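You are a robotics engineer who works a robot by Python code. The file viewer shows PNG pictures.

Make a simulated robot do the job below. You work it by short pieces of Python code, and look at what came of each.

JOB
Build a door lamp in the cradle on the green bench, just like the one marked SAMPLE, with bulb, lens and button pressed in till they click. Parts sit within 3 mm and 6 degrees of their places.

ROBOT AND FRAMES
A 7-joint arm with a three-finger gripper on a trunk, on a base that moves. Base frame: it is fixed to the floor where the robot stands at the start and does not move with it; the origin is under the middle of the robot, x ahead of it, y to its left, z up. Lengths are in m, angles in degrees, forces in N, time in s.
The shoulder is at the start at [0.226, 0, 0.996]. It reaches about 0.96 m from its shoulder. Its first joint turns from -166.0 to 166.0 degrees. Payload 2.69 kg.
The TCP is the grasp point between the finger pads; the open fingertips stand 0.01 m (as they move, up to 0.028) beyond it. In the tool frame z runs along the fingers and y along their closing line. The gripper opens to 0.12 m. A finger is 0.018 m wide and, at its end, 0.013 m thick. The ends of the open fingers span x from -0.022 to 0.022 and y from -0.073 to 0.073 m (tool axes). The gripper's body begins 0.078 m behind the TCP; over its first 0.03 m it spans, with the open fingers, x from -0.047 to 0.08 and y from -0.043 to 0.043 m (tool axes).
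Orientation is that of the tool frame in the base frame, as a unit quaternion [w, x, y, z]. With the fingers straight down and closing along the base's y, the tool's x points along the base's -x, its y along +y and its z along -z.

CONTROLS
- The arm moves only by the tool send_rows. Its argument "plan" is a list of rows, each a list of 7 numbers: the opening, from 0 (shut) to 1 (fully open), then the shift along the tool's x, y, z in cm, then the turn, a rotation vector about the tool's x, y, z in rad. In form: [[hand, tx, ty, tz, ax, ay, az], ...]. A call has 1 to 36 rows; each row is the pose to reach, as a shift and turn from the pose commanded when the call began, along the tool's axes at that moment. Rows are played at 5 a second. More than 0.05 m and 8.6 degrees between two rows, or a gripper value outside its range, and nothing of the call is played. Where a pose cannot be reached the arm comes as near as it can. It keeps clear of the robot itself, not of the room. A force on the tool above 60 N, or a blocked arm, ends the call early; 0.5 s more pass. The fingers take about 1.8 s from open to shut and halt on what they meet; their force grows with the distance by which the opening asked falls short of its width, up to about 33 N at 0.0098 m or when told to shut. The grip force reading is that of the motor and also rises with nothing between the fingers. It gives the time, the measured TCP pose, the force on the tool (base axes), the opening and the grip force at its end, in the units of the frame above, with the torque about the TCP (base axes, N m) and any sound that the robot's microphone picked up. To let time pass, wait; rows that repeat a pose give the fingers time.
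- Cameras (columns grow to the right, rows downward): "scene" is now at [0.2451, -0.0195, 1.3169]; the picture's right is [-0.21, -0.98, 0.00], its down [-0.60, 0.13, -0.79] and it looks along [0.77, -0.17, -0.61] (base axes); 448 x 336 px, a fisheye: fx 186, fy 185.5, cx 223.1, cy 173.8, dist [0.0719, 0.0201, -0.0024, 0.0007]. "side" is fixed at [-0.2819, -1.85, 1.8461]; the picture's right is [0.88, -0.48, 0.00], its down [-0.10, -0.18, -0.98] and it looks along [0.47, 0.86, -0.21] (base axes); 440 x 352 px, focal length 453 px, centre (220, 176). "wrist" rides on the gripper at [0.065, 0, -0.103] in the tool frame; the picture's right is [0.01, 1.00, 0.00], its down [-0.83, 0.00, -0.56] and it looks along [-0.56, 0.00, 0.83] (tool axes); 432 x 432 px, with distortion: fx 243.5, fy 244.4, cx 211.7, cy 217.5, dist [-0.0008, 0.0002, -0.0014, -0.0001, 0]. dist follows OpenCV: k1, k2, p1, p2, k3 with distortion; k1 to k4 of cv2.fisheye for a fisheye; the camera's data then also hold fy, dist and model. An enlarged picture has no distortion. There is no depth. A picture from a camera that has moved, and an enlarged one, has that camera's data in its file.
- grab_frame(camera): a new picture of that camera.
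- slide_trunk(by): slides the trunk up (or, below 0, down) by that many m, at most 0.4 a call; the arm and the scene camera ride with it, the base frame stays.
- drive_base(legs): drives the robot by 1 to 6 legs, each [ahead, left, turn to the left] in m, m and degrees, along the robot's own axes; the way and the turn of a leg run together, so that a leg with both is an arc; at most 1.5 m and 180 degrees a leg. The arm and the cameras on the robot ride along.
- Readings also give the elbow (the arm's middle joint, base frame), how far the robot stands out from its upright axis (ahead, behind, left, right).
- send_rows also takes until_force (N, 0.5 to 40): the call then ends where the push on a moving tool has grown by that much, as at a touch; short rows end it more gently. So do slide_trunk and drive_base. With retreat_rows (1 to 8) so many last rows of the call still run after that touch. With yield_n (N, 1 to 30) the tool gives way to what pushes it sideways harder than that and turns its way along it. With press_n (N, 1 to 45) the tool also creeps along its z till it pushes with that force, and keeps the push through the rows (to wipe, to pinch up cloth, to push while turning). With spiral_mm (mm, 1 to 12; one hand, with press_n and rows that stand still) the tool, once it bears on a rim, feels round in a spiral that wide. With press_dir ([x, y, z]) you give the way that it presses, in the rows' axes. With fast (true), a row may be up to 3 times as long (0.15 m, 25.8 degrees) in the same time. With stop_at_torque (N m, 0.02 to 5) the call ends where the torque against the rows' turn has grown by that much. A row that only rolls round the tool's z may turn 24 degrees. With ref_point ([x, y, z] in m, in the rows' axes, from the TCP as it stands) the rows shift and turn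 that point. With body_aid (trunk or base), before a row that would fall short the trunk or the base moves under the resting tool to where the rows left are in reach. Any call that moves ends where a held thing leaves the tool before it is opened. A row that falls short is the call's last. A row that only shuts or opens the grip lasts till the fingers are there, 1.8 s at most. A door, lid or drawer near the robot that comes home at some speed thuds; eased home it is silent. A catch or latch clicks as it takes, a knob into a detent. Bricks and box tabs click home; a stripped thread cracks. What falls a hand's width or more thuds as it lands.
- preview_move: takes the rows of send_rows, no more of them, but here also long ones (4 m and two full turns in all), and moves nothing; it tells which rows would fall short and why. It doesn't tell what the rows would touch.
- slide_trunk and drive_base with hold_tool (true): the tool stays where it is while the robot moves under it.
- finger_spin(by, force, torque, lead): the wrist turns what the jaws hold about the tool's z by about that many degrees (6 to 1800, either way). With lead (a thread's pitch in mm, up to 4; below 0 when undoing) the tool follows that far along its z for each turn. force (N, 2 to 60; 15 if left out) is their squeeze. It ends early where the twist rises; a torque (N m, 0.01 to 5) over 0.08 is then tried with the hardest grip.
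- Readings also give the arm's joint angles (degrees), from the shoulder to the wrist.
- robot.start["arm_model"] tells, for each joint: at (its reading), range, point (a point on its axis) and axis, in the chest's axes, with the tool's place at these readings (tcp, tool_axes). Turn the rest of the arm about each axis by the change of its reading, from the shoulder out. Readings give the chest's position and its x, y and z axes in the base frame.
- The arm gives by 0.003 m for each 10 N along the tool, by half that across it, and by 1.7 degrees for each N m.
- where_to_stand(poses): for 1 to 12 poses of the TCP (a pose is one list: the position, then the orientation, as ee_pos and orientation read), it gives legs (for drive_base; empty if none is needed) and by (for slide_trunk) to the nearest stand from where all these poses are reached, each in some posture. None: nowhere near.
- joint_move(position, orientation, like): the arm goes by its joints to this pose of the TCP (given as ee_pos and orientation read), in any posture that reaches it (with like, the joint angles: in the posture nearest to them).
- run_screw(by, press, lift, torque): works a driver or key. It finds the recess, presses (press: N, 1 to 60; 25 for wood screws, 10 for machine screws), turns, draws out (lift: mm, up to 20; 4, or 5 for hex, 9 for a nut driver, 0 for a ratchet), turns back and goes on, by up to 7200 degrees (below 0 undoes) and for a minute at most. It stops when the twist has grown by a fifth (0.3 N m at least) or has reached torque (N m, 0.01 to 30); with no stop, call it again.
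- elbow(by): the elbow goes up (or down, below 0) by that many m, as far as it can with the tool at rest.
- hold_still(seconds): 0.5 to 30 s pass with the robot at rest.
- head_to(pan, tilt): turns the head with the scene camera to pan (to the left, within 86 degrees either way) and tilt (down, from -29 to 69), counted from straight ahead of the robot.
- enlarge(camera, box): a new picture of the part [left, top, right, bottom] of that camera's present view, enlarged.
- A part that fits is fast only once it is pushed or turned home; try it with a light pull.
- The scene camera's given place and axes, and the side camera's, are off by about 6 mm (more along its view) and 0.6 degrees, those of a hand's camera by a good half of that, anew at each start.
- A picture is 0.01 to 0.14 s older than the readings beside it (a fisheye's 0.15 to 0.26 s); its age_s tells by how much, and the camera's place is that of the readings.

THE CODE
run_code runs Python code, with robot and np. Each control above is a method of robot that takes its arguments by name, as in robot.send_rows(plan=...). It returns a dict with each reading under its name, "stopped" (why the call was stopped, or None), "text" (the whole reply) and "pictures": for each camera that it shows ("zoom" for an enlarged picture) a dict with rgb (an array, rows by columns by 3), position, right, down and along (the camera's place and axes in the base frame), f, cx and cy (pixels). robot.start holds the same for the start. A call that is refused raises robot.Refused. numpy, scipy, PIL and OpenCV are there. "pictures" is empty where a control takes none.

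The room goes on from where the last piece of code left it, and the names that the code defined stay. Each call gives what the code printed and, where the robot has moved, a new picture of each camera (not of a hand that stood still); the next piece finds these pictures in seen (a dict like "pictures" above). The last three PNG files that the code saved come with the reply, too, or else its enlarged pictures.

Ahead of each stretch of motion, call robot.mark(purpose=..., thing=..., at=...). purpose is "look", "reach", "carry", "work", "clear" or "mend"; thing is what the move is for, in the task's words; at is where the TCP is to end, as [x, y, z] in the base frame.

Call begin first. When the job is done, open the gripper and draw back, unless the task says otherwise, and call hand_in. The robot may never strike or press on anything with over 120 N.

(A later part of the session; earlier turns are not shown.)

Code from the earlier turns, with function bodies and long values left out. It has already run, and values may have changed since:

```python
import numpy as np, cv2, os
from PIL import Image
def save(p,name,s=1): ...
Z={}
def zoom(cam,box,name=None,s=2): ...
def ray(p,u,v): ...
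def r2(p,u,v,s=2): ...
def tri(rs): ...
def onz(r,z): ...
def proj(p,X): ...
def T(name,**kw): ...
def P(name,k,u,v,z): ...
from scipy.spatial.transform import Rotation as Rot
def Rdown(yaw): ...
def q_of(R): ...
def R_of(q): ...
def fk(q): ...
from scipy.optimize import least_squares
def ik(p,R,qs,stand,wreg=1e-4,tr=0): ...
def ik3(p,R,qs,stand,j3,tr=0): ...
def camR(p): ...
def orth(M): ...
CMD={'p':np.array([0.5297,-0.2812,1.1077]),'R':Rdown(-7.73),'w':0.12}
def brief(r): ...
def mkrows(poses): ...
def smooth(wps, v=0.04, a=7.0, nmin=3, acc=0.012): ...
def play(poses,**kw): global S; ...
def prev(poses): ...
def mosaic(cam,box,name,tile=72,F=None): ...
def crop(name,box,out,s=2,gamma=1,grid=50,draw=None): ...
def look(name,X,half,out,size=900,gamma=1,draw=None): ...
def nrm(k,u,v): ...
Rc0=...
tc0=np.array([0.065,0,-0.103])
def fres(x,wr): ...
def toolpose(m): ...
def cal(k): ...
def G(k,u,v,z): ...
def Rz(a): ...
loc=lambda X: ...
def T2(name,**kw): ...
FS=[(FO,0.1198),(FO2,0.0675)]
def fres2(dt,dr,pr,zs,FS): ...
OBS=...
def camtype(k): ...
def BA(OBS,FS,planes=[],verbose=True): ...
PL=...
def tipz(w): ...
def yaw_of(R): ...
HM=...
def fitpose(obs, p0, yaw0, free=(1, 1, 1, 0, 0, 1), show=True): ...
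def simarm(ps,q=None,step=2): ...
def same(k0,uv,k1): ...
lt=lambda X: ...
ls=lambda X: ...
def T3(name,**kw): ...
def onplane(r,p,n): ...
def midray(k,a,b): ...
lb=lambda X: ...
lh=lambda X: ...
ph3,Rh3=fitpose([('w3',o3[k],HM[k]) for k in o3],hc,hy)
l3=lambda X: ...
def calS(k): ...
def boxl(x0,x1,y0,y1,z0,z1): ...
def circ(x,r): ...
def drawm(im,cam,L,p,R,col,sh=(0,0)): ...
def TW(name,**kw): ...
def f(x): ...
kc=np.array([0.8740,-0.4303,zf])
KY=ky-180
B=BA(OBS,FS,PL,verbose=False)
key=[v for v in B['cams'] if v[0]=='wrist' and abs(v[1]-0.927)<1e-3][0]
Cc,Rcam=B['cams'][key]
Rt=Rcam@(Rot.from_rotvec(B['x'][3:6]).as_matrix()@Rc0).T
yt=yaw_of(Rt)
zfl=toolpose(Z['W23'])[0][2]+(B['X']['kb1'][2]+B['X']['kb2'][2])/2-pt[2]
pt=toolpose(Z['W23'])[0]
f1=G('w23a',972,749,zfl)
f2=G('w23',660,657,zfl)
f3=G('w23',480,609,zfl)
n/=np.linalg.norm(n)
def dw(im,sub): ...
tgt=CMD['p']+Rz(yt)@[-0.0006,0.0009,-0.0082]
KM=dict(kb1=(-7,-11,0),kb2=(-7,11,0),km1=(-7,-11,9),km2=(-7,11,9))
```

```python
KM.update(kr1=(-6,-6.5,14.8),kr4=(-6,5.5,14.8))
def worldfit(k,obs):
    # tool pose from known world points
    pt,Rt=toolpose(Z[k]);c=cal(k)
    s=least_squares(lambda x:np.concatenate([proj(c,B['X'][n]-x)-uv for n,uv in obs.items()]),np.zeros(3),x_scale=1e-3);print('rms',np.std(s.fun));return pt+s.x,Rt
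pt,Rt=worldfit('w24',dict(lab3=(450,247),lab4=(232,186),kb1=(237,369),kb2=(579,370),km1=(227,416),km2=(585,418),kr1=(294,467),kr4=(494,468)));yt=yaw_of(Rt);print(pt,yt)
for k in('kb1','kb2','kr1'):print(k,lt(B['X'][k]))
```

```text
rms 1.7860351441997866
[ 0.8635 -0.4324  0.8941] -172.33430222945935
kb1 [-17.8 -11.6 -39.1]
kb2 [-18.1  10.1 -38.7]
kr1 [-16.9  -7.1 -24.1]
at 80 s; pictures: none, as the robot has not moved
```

```python
tgt=CMD['p']+Rz(yt)@[-0.0003,-0.0004,0.0009]
r=play([(tgt,CMD['R'],0.026),(tgt,CMD['R'],0.015),(tgt,CMD['R'],0.015)])
mosaic('wrist',(144,80,284,220),'W25')
crop('W25',(148,200,748,840),'w25',1.6,gamma=0.55);
```

```text
t 81.5 stop None ee [0.8646, -0.4312, 0.8948] yaw -172.09 z [-0.0001  0.002  -1.    ] F [0.1, -0.4, -0.4] T [0.01, 0.0, 0.03] w 0.0222 gf 20.4
   q [40.7, 106.7, -84.7, 98.2, -72.6, 92.6, 43.0] elbow [0.6109, -0.6925, 1.0997] trunk [-0.573, 0.04] cmd [ 0.8646 -0.4321  0.8957]
    {'mean force': [-0.17, 0.2, 0.4], "joints allow a turn about the tool's z of": [130.0, -210.0]}
W25 (837, 840, 3) pos [ 0.9284 -0.4228  0.9968] spread 0.0
at 82 s; pictures: scene, wrist, side, w25.png
```

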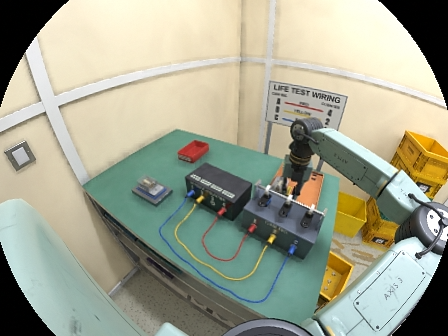

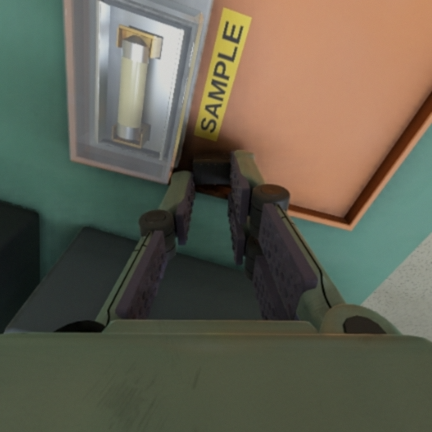

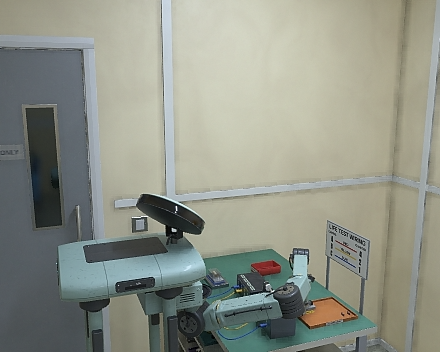

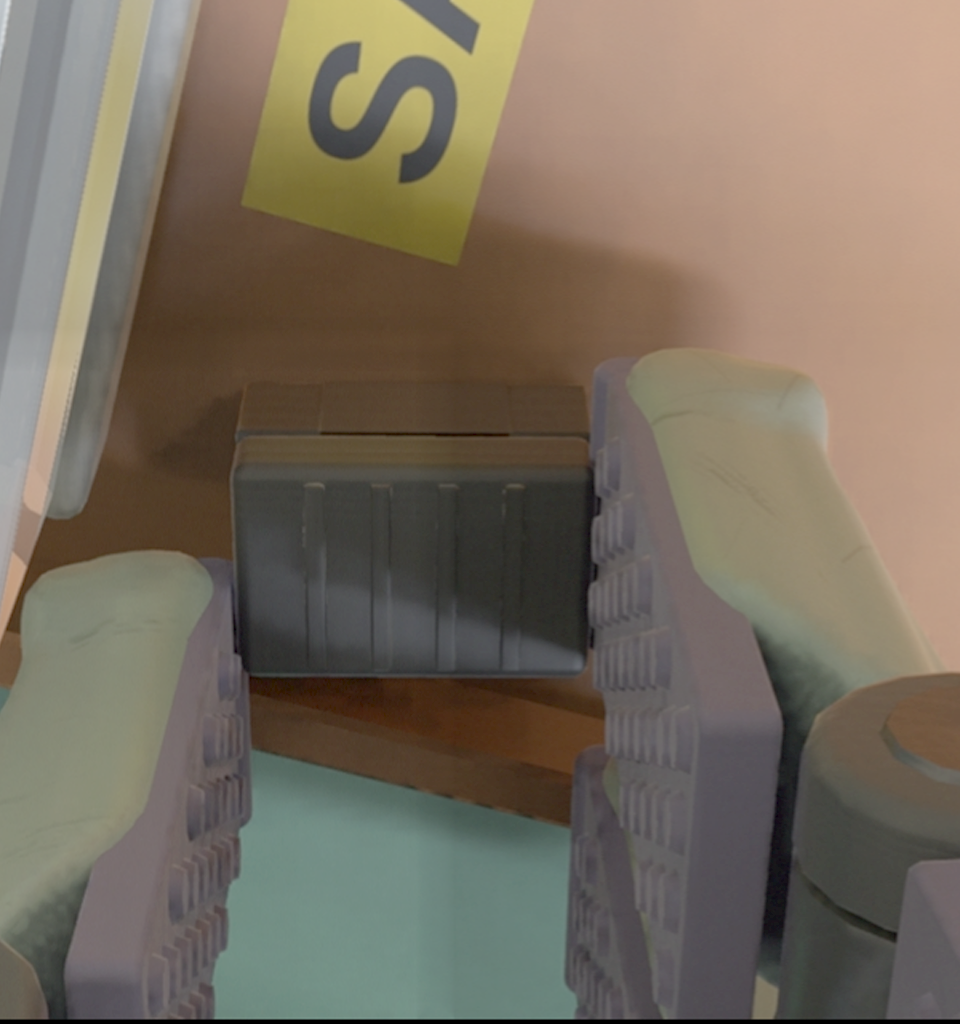

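```python
pt,Rt=worldfit('w25',dict(lab3=(458,266),lab4=(241,205),kb1=(245,384),kb2=(584,387),km1=(235,433),km2=(591,435),kr1=(305,485),kr4=(504,486)));yt=yaw_of(Rt);print(pt,yt)
for k in('kb1','kb2','kr1'):print(k,lt(B['X'][k]))
k25=dict(kb1=(245,384),kb2=(584,387),km1=(235,433),km2=(591,435),kr1=(305,485),kr4=(504,486))
pt,Rt=toolpose(Z['W25'])
pk,Rk=fitpose([('w25',k25[k],KM[k]) for k in k25],(kc[0],kc[1],pt[2]-0.0390),KY,free=(1,1,0,0,0,1));inh=Rt.T@(pk-pt);print(inh)
PH=np.array([0.7077,0.0406,0.8827]);HY=-96.2
SC=PH+Rz(HY)@[0.0352,0,0]
g=SC+Rz(HY)@[0.002,0,0.018]-Rdown(HY)@inh;print(g)
w=0.015
ps=smooth([(CMD['p']+[0,0,0.065],CMD['R'],w),((0.868,-0.385,1.025),Rdown(KY+7),w),((0.835,-0.2,1.055),Rdown(-134),w),((g[0]+0.025,g[1]-0.03,1.02),Rdown(HY-7),w),(g+[0,0,0.03],Rdown(HY),w),(g,Rdown(HY),w)],v=0.036,acc=0.009)
if prev(ps):
    robot.mark(purpose='carry',thing='button',at=list(g-[0,0,0.017]))
    play(ps)
    mosaic('wrist',(126,0,300,240),'W26')
    crop('W26',(100,130,950,1230),'w26',1.15,gamma=0.65)
    mosaic('scene',(138,166,174,202),'S26',tile=36)
    look('S26',(0.711,0.012,0.888),0.04,'s26c',gamma=0.8);
```

```text
rms 1.4225144603476896
[ 0.8647 -0.4318  0.8946] -171.88815743717365
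kb1 [-16.6 -11.  -39.6]
kb2 [-16.7  10.7 -39.2]
kr1 [-15.6  -6.6 -24.6]
pose [ 0.874  -0.43    0.8556] yaw -171.95 tilt [0. 0.] rms px 0.97 max 1.8
[ 0.0098 -0.0001  0.039 ]
[ 0.7027 -0.0062  0.9397]
22 every row is in reach
t 86.4 stop None ee [0.7013, -0.0056, 0.9386] yaw -96.32 z [ 0.0043  0.0012 -1.    ] F [-0.4, 0.1, -0.5] T [-0.01, -0.03, 0.02] w 0.0222 gf 21.1
   q [-17.4, 109.3, -85.4, 81.4, -71.6, 97.0, 9.3] elbow [0.6847, -0.3619, 1.119] trunk [-0.573, 0.04] cmd [ 0.7027 -0.0062  0.9397]
    {"joints allow a turn about the tool's z of": [170.0, -180.0]}
W26 (1434, 1045, 3) pos [0.7091 0.0571 1.041 ] spread 0.0
S26 (448, 448, 3) pos [ 0.3722 -0.4094  1.3165] spread 0.0
at 86 s; pictures: scene, wrist, side, w26.png, s26c.png
```

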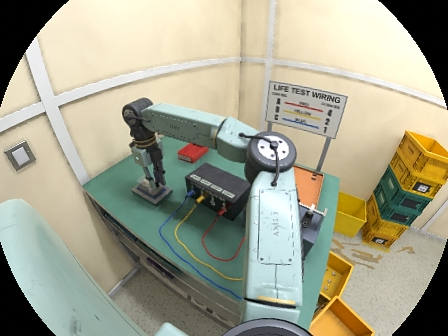

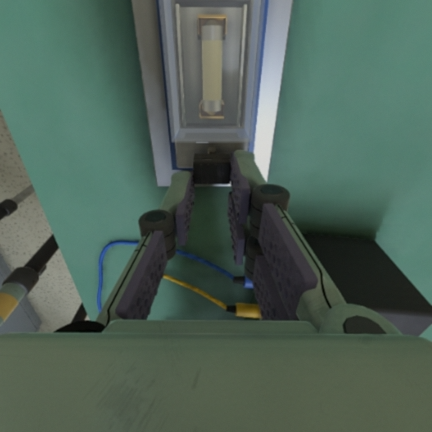

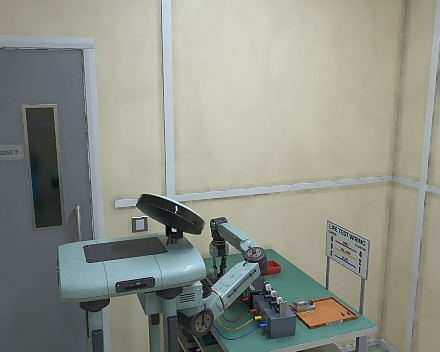

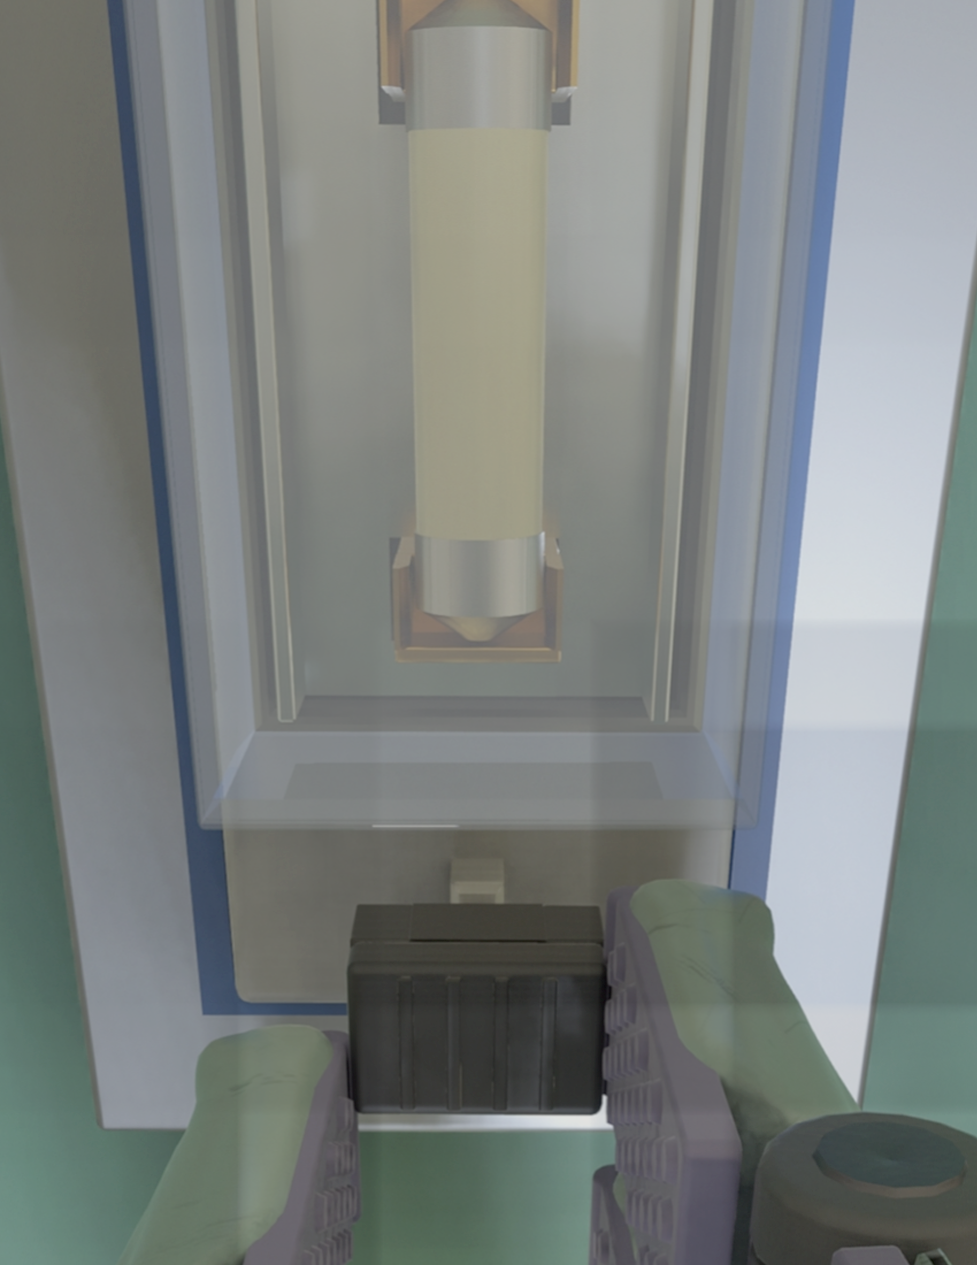

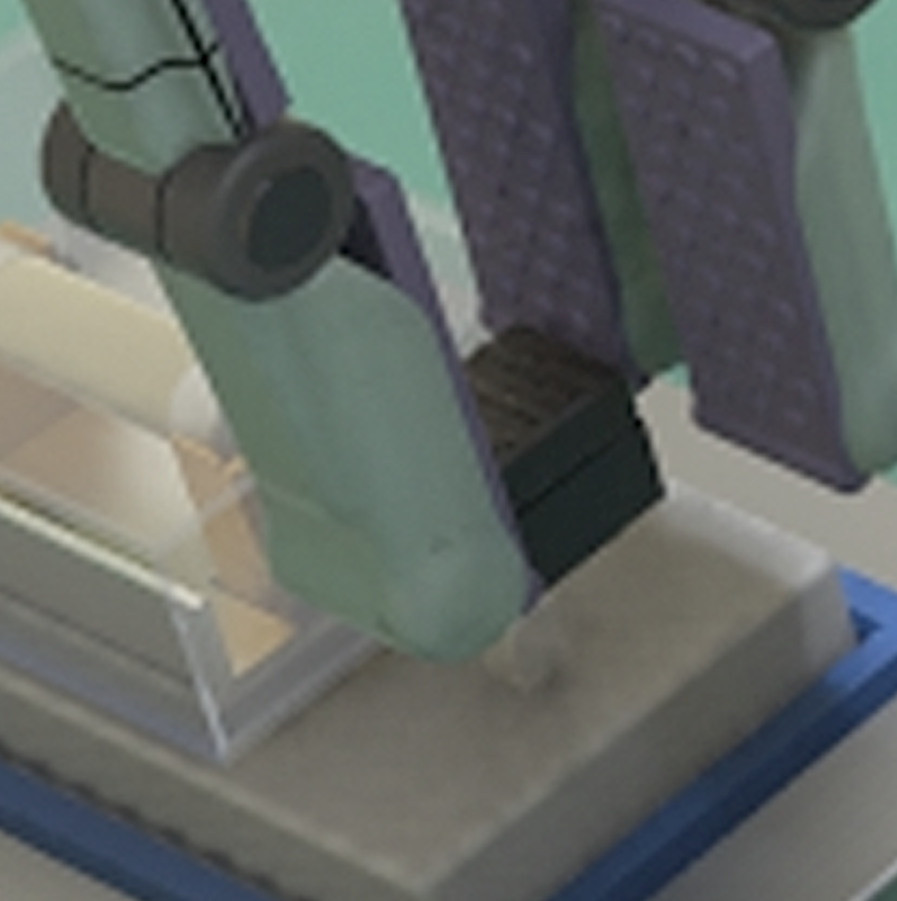

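```python
HM2={k:tuple(np.array(v)*0.994) for k,v in HM.items()}
print([np.round(same('w25',k25[k],'w26'),1) for k in k25])
crop('W26',(300,0,750,300),'w26t',2,gamma=0.8)
crop('W26',(350,820,750,1140),'w26k',2.6,gamma=0.55)
```

```text
[array([355.7, 904.7]), array([599.4, 906.8]), array([348.5, 939.9]), array([604.4, 941.3]), array([398.8, 977.3]), array([541.9, 978. ])]
at 86 s; pictures: w26t.png, w26k.png
```

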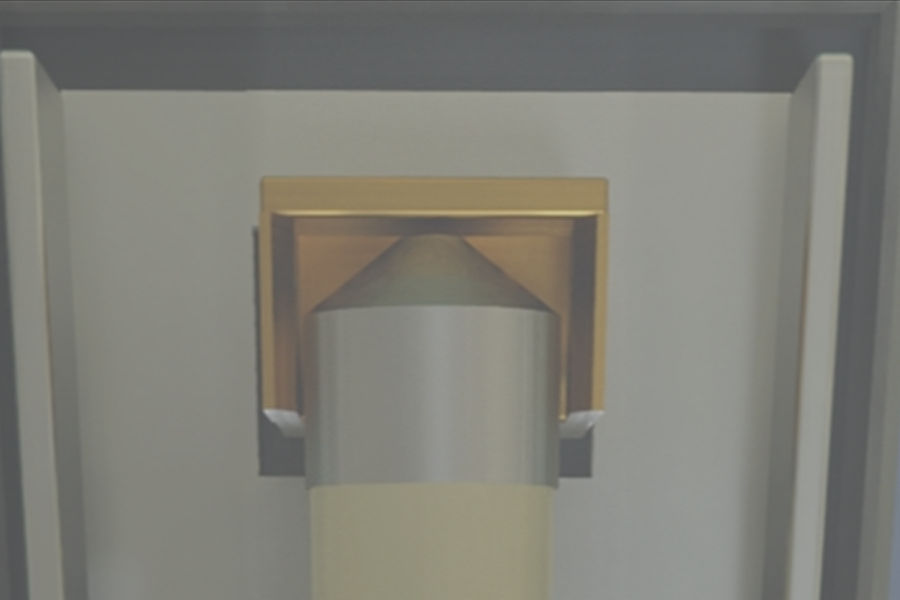

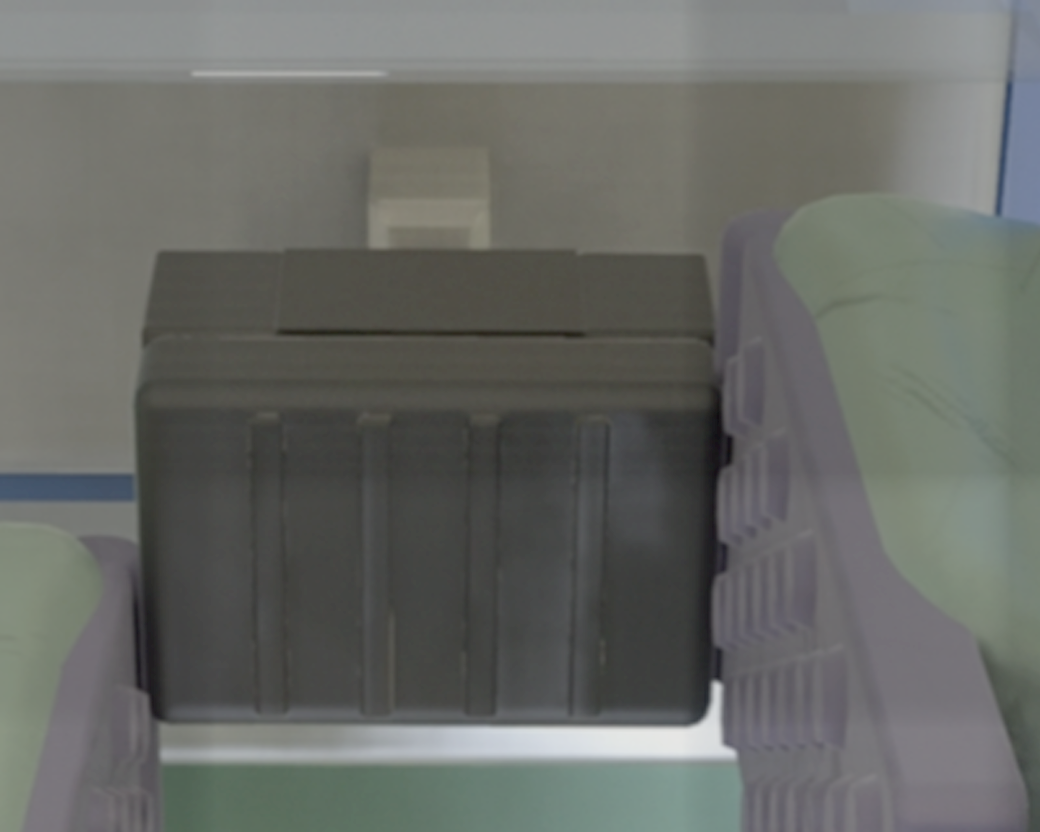

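```python
ob=[('w26t',(260,177),HM2['At1']),('w26t',(609,178),HM2['At2']),('w26',(395,662),HM2['Bt1']),('w26',(561,663),HM2['Bt2']),('w26k',(371,147),HM2['s1']),('w26k',(488,148),HM2['s2']),('w26',(236,1003),HM2['c2'])]
ph,Rh=fitpose(ob,PH,HY)
pt,Rt=toolpose(Z['W26']);pk=pt+Rt@inh;print('tcp',lh(pt),'button',lh(pk),yaw_of(Rt))
print('lens top end',lh(G('w26',199,828,ph[2]+0.0246)),lh(G('w26',757,830,ph[2]+0.0246)),'finger edge',lh(pt+Rt@[0.022,0.011,0.028]))
print('stem near face',lh(G('w26k',430,147,ph[2])),'chamfer start',lh(G('w26k',430,198,ph[2]+0.0058)))
print('stem from w3',[l3(G('w3',u,v,ph3[2]+h)) for u,v,h in((544,661,0),(544,713,0.007),(544,697,0.007))])
cs=calS('s26c');im=Z['s26c']['rgb'].copy();sh=np.array([-12,-6.])
drawm(im,cs,boxl(-47.4,47.4,-25,25,-14,0)+boxl(32.66,37.6,-2.47,2.47,0,6)+boxl(-45.8,22.2,-23,23,0,24.6),ph,Rh,(255,0,0),sh);drawm(im,cs,boxl(-7,7,-11,11,0,14.5),pk,Rz(yaw_of(Rt)),(0,200,255),sh)
Image.fromarray(im).save('k1.png')
```

```text
pose [0.7069 0.042  0.8837] yaw -96.22 tilt [0. 0.] rms px 1.31 max 2.4
tcp [48.76  0.07 54.82] button [38.87  0.01 15.83] -96.31688467688998
lens top end [ 22.42 -22.88  24.6 ] [22.42 23.06 24.6 ] finger edge [26.73 11.11 26.85]
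stem near face [32.58  0.01  0.  ] chamfer start [32.92  0.03  5.8 ]
stem from w3 [array([32.33,  0.08,  0.  ]), array([38.15,  0.14,  7.  ]), array([34.48,  0.13,  7.  ])]
at 86 s; pictures: k1.png
```

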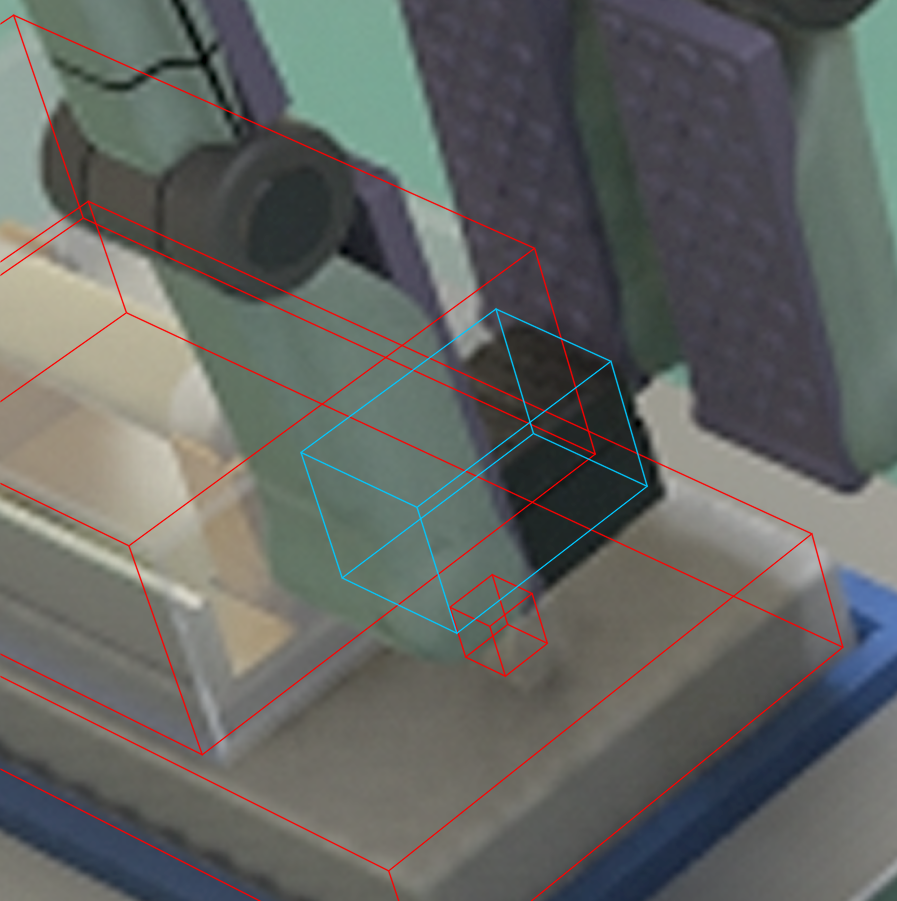

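```python
p0=CMD['p'].copy()
r=play([(p0+Rh@[x/1000,0,z/1000],Rdown(-96.2),0.015) for x,z in((-0.8,-2),(-2,-4.2),(-3,-5.8),(-3.5,-6.4))],until_force=3)
mosaic('wrist',(126,0,300,240),'W27')
crop('W27',(100,30,950,1130),'w27',1.15,gamma=0.65)
crop('W27',(350,820,750,1140),'w27k',2.6,gamma=0.55)
mosaic('scene',(138,166,174,202),'S27',tile=36)
look('S27',(0.711,0.012,0.888),0.04,'s27c',gamma=0.8);
```

```text
t 87.5 stop None ee [0.7021, -0.0043, 0.9319] yaw -96.32 z [ 0.0043  0.0012 -1.    ] F [-0.4, 1.0, 0.6] T [-0.02, 0.02, 0.02] w 0.0222 gf 21.0
   q [-17.9, 108.8, -85.9, 81.0, -72.0, 96.7, 9.2] elbow [0.686, -0.3599, 1.116] trunk [-0.573, 0.04] cmd [ 0.7031 -0.0027  0.9333]
    {"joints allow a turn about the tool's z of": [170.0, -180.0]}
W27 (1434, 1045, 3) pos [0.7095 0.0614 1.0364] spread 0.0
S27 (448, 448, 3) pos [ 0.3722 -0.4095  1.3165] spread 0.0
at 88 s; pictures: scene, wrist, side, w27.png, w27k.png, s27c.png
```

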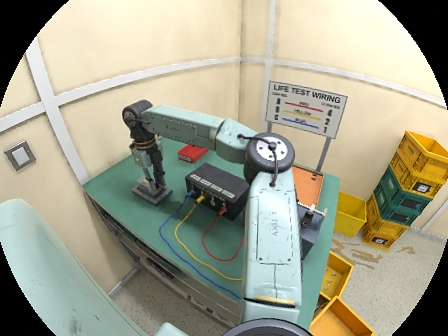

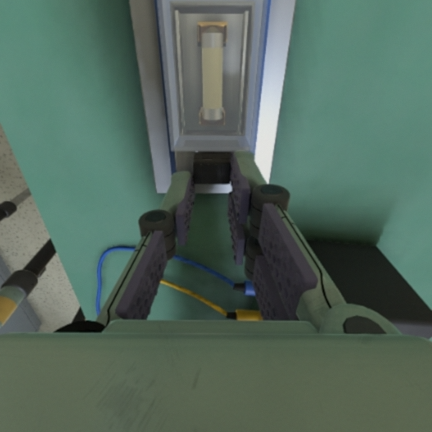

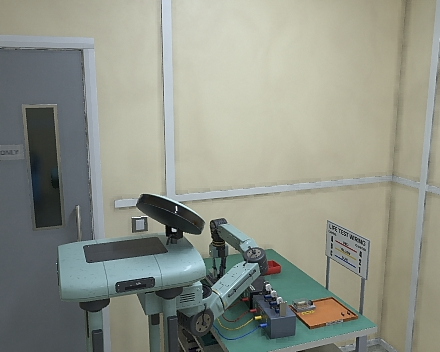

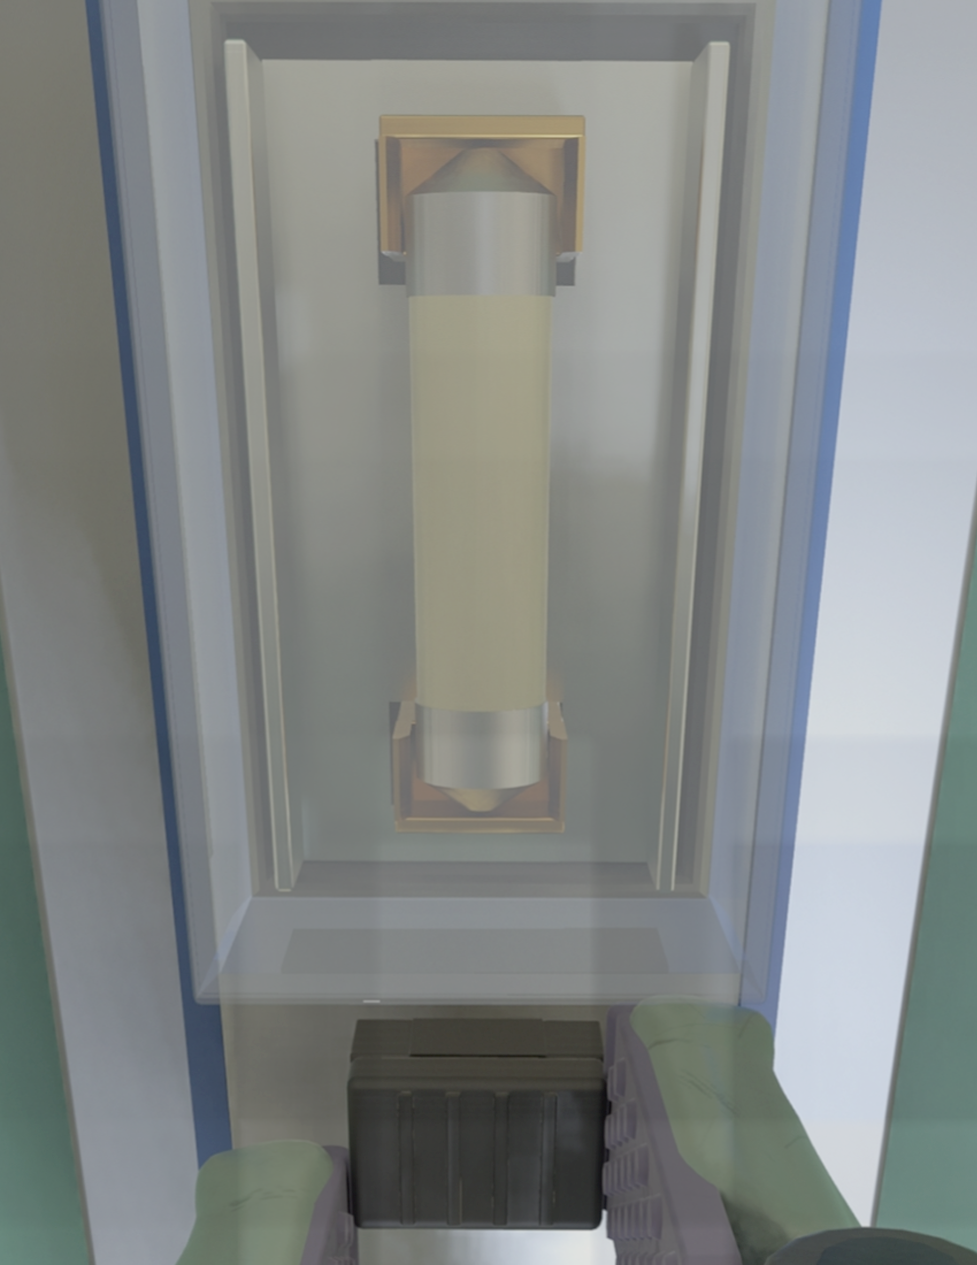

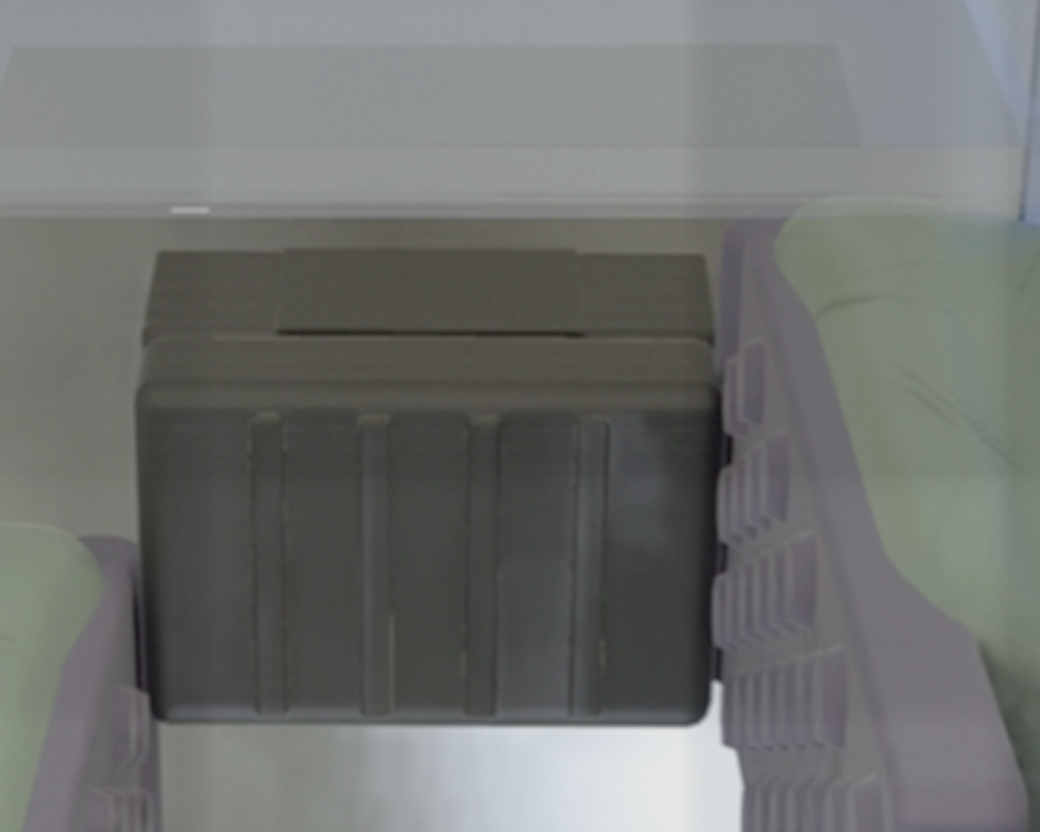

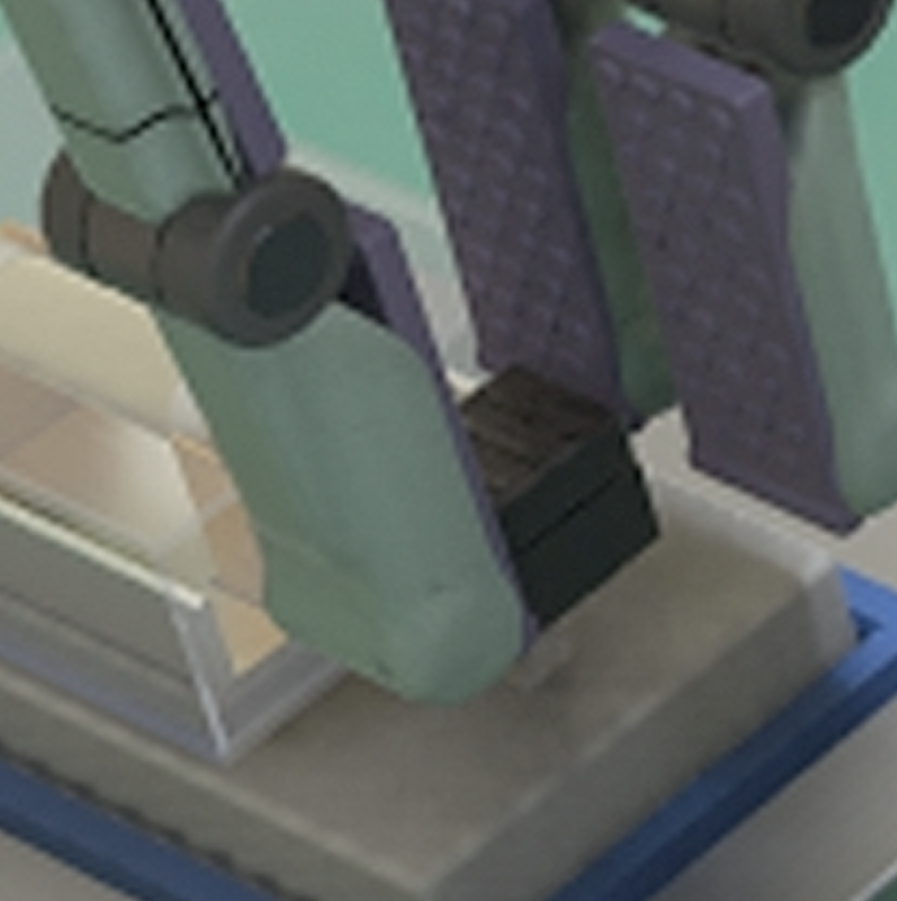

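```python
ph26,Rh26=ph.copy(),Rh.copy()
REF={k:lh(G(v,*uv,ph[2]+h/1000)) for k,v,uv,h in(('At1','w26t',(260,177),17.1),('At2','w26t',(609,178),17.1),('Bt1','w26',(395,662),17.1),('Bt2','w26',(561,663),17.1),('L1','w26',(199,828),24.6),('L2','w26',(757,830),24.6),('I1','w26',(256,730),0),('I2','w26',(703,731),0))}
o27=dict(At1=(379,114),At2=(585,115),Bt1=(395,832),Bt2=(565,832),L1=(193,1003),L2=(768,1005),I1=(252,896),I2=(709,897))
ph,Rh=fitpose([('w27',o27[k],REF[k]) for k in o27],PH,HY)
pt,Rt=toolpose(Z['W27']);pk=pt+Rt@inh;print('tcp',lh(pt),'button',lh(pk),yaw_of(Rt),'finger edge',lh(pt+Rt@[0.022,0.011,0.028]))
```

```text
pose [0.7073 0.0418 0.8841] yaw -96.30 tilt [0. 0.] rms px 0.88 max 2.0
tcp [45.76 -0.12 48.77] button [35.87 -0.17  9.78] -96.39578142449228 finger edge [23.73 10.93 20.8 ]
at 88 s; pictures: none, as the robot has not moved
```

```python
p0=CMD['p']+Rh@[-0.0006,0.00015,0]
r=play([(p0+[0,0,-d/1000],CMD['R'],0.015) for d in(1,2,3,4,5.4,6.8,8,9,9.8,9.8)],until_force=3.5)
mosaic('wrist',(126,0,300,240),'W28')
crop('W28',(100,30,950,1130),'w28',1.15,gamma=0.65)
crop('W28',(350,820,750,1140),'w28k',2.6,gamma=0.55)
mosaic('scene',(138,166,174,202),'S28',tile=36)
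look('S28',(0.711,0.012,0.888),0.04,'s28c',gamma=0.8);
```

```text
t 89.7 stop None ee [0.7034, -0.0026, 0.9239] yaw -96.32 z [ 0.0043  0.0012 -1.    ] F [-0.2, -0.3, 2.5] T [0.0, -0.01, 0.01] w 0.0222 gf 20.7
   q [-17.9, 108.2, -86.5, 81.3, -72.6, 95.9, 9.3] elbow [0.6896, -0.3586, 1.1126] trunk [-0.573, 0.04] cmd [ 0.7033 -0.0021  0.9235]
    {"joints allow a turn about the tool's z of": [170.0, -180.0]}
W28 (1434, 1045, 3) pos [0.7092 0.0615 1.0267] spread 0.0
S28 (448, 448, 3) pos [ 0.3721 -0.4096  1.3165] spread 0.0
at 90 s; pictures: scene, wrist, side, w28.png, w28k.png, s28c.png
```

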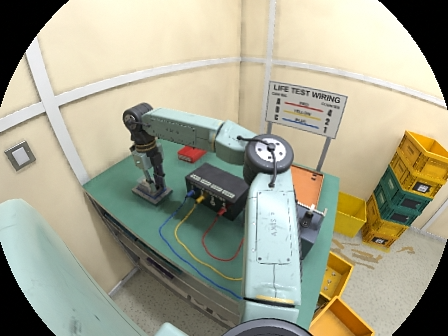

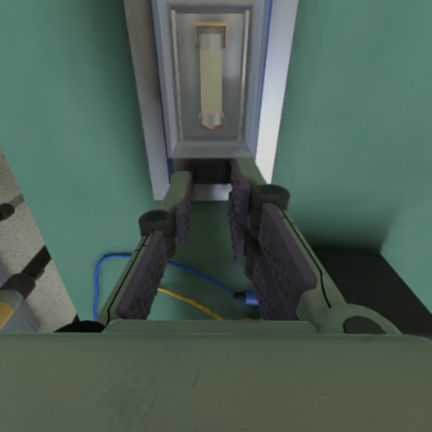

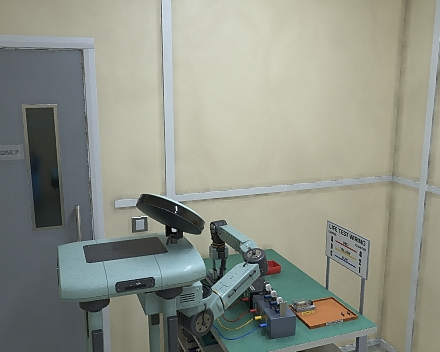

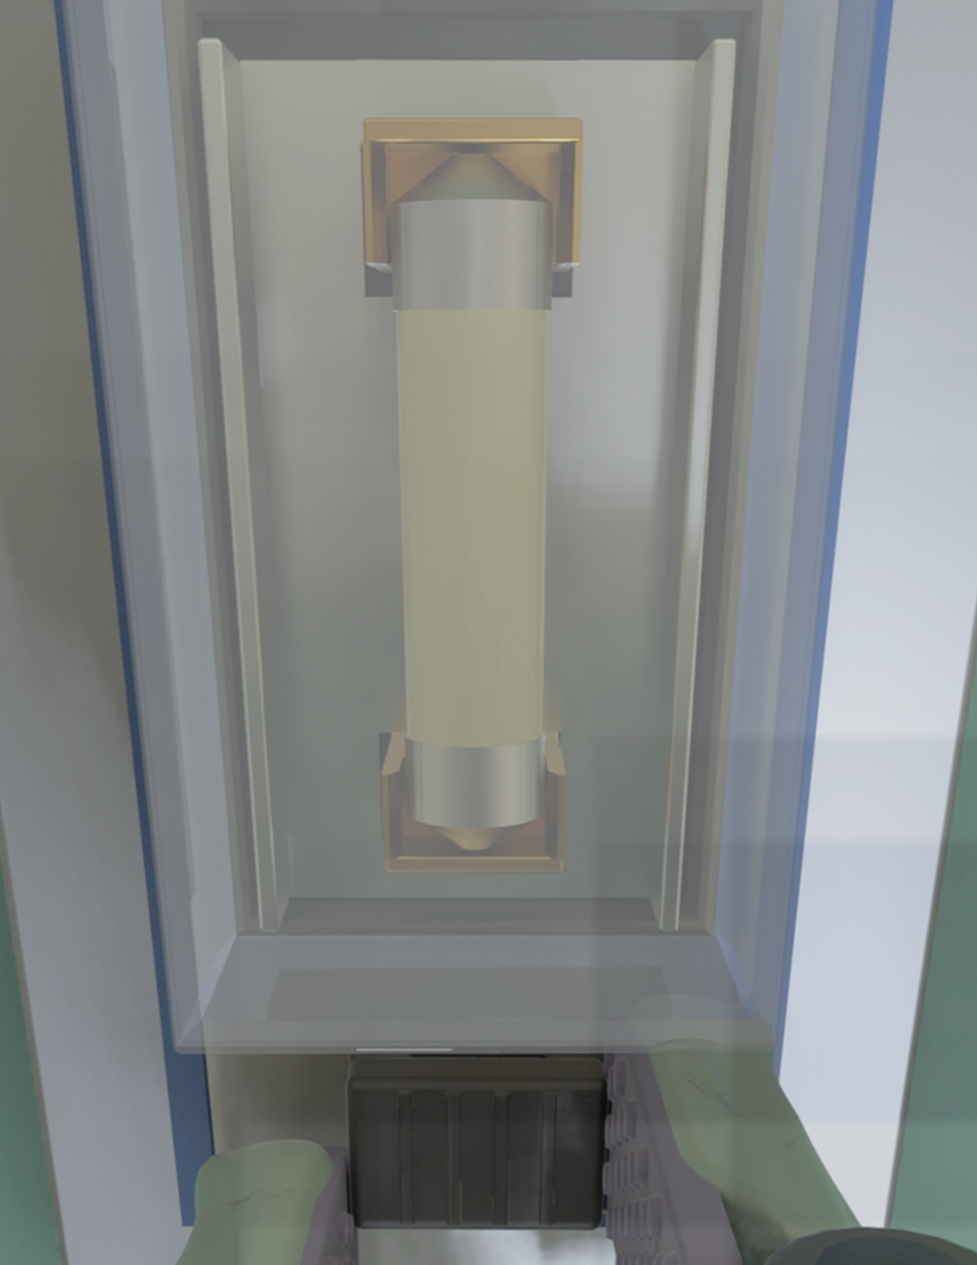

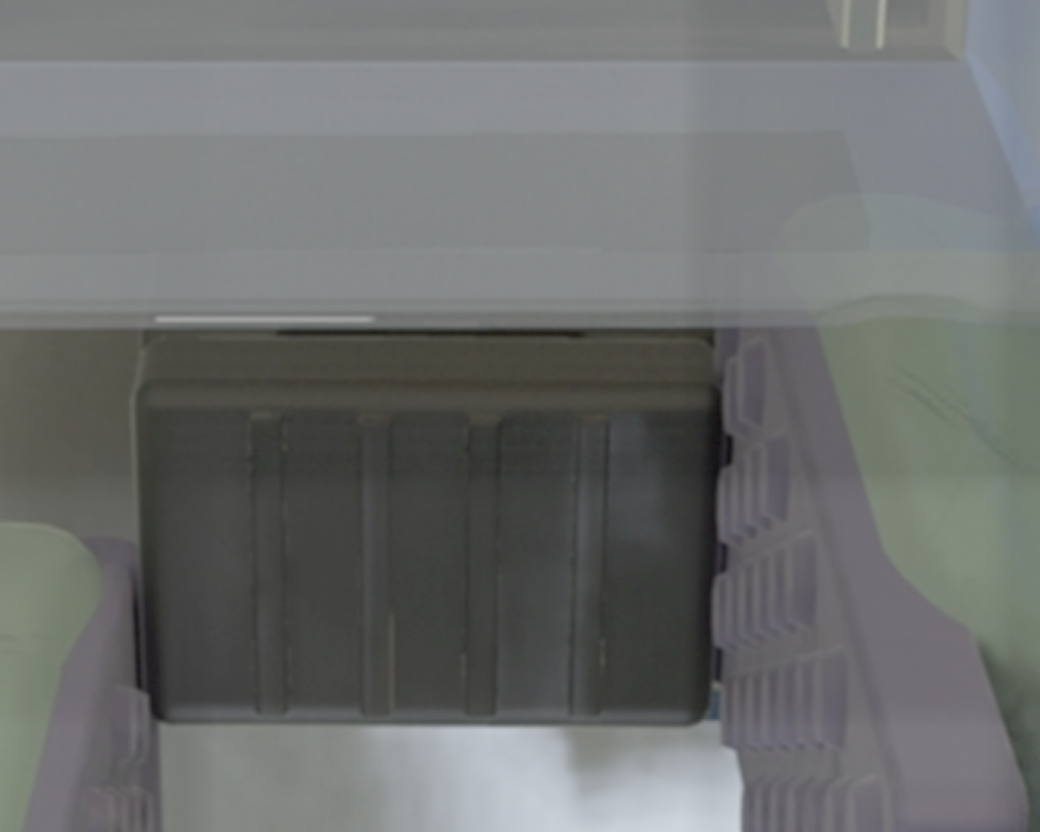

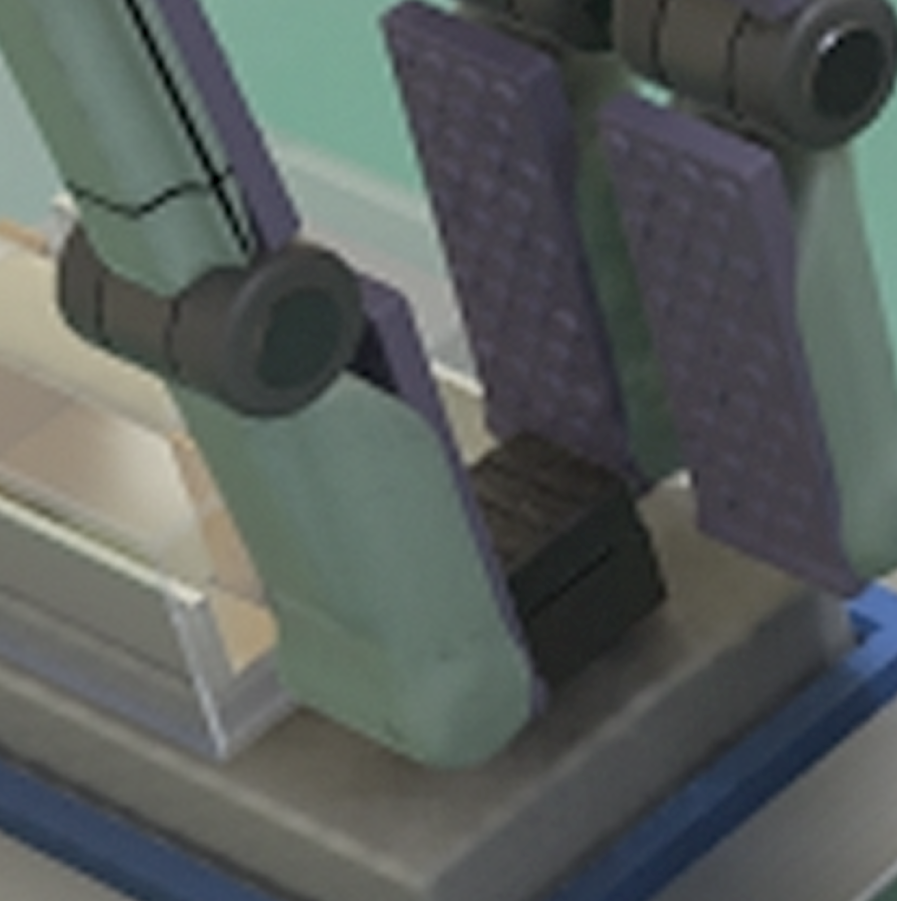

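```python
o28=dict(At1=(362,118),At2=(583,118),Bt1=(385,872),Bt2=(564,871),L1=(173,1053),L2=(781,1053),I1=(238,935),I2=(716,934))
ph,Rh=fitpose([('w28',o28[k],REF[k]) for k in o28],PH,HY)
pt,Rt=toolpose(Z['W28']);pk=pt+Rt@inh;print('button',lh(pk))
robot.mark(purpose='work',thing='button',at=list(CMD['p']-[0,0,0.001]))
pK=CMD['p'].copy()
r=play([(pK+[0,0,-d/1000],CMD['R'],0.015) for d in(1.5,3,4.3,4.3)],until_force=16)
mosaic('wrist',(126,0,300,240),'W29')
crop('W29',(100,30,950,1130),'w29',1.15,gamma=0.65)
mosaic('scene',(138,166,174,202),'S29',tile=36)
look('S29',(0.711,0.012,0.888),0.04,'s29c',gamma=0.8);
```

```text
pose [0.7074 0.042  0.8839] yaw -96.05 tilt [0. 0.] rms px 1.42 max 4.0
button [34.92  0.08  1.02]
t 90.7 stop None ee [0.7042, -0.0031, 0.9219] yaw -96.24 z [ 0.0045  0.004  -1.    ] F [0.5, -1.0, 10.8] T [0.01, -0.02, -0.02] w 0.0222 gf 20.7
   q [-17.8, 107.2, -85.7, 81.7, -73.6, 96.4, 9.7] elbow [0.6878, -0.362, 1.1073] trunk [-0.573, 0.04] cmd [ 0.7033 -0.0021  0.9192]
    {"joints allow a turn about the tool's z of": [170.0, -180.0], 'heard': 'snap'}
W29 (1434, 1045, 3) pos [0.7096 0.062  1.0257] spread 0.0
S29 (448, 448, 3) pos [ 0.3716 -0.41    1.3174] spread 0.0
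at 91 s; pictures: scene, wrist, side, w29.png, s29c.png
```

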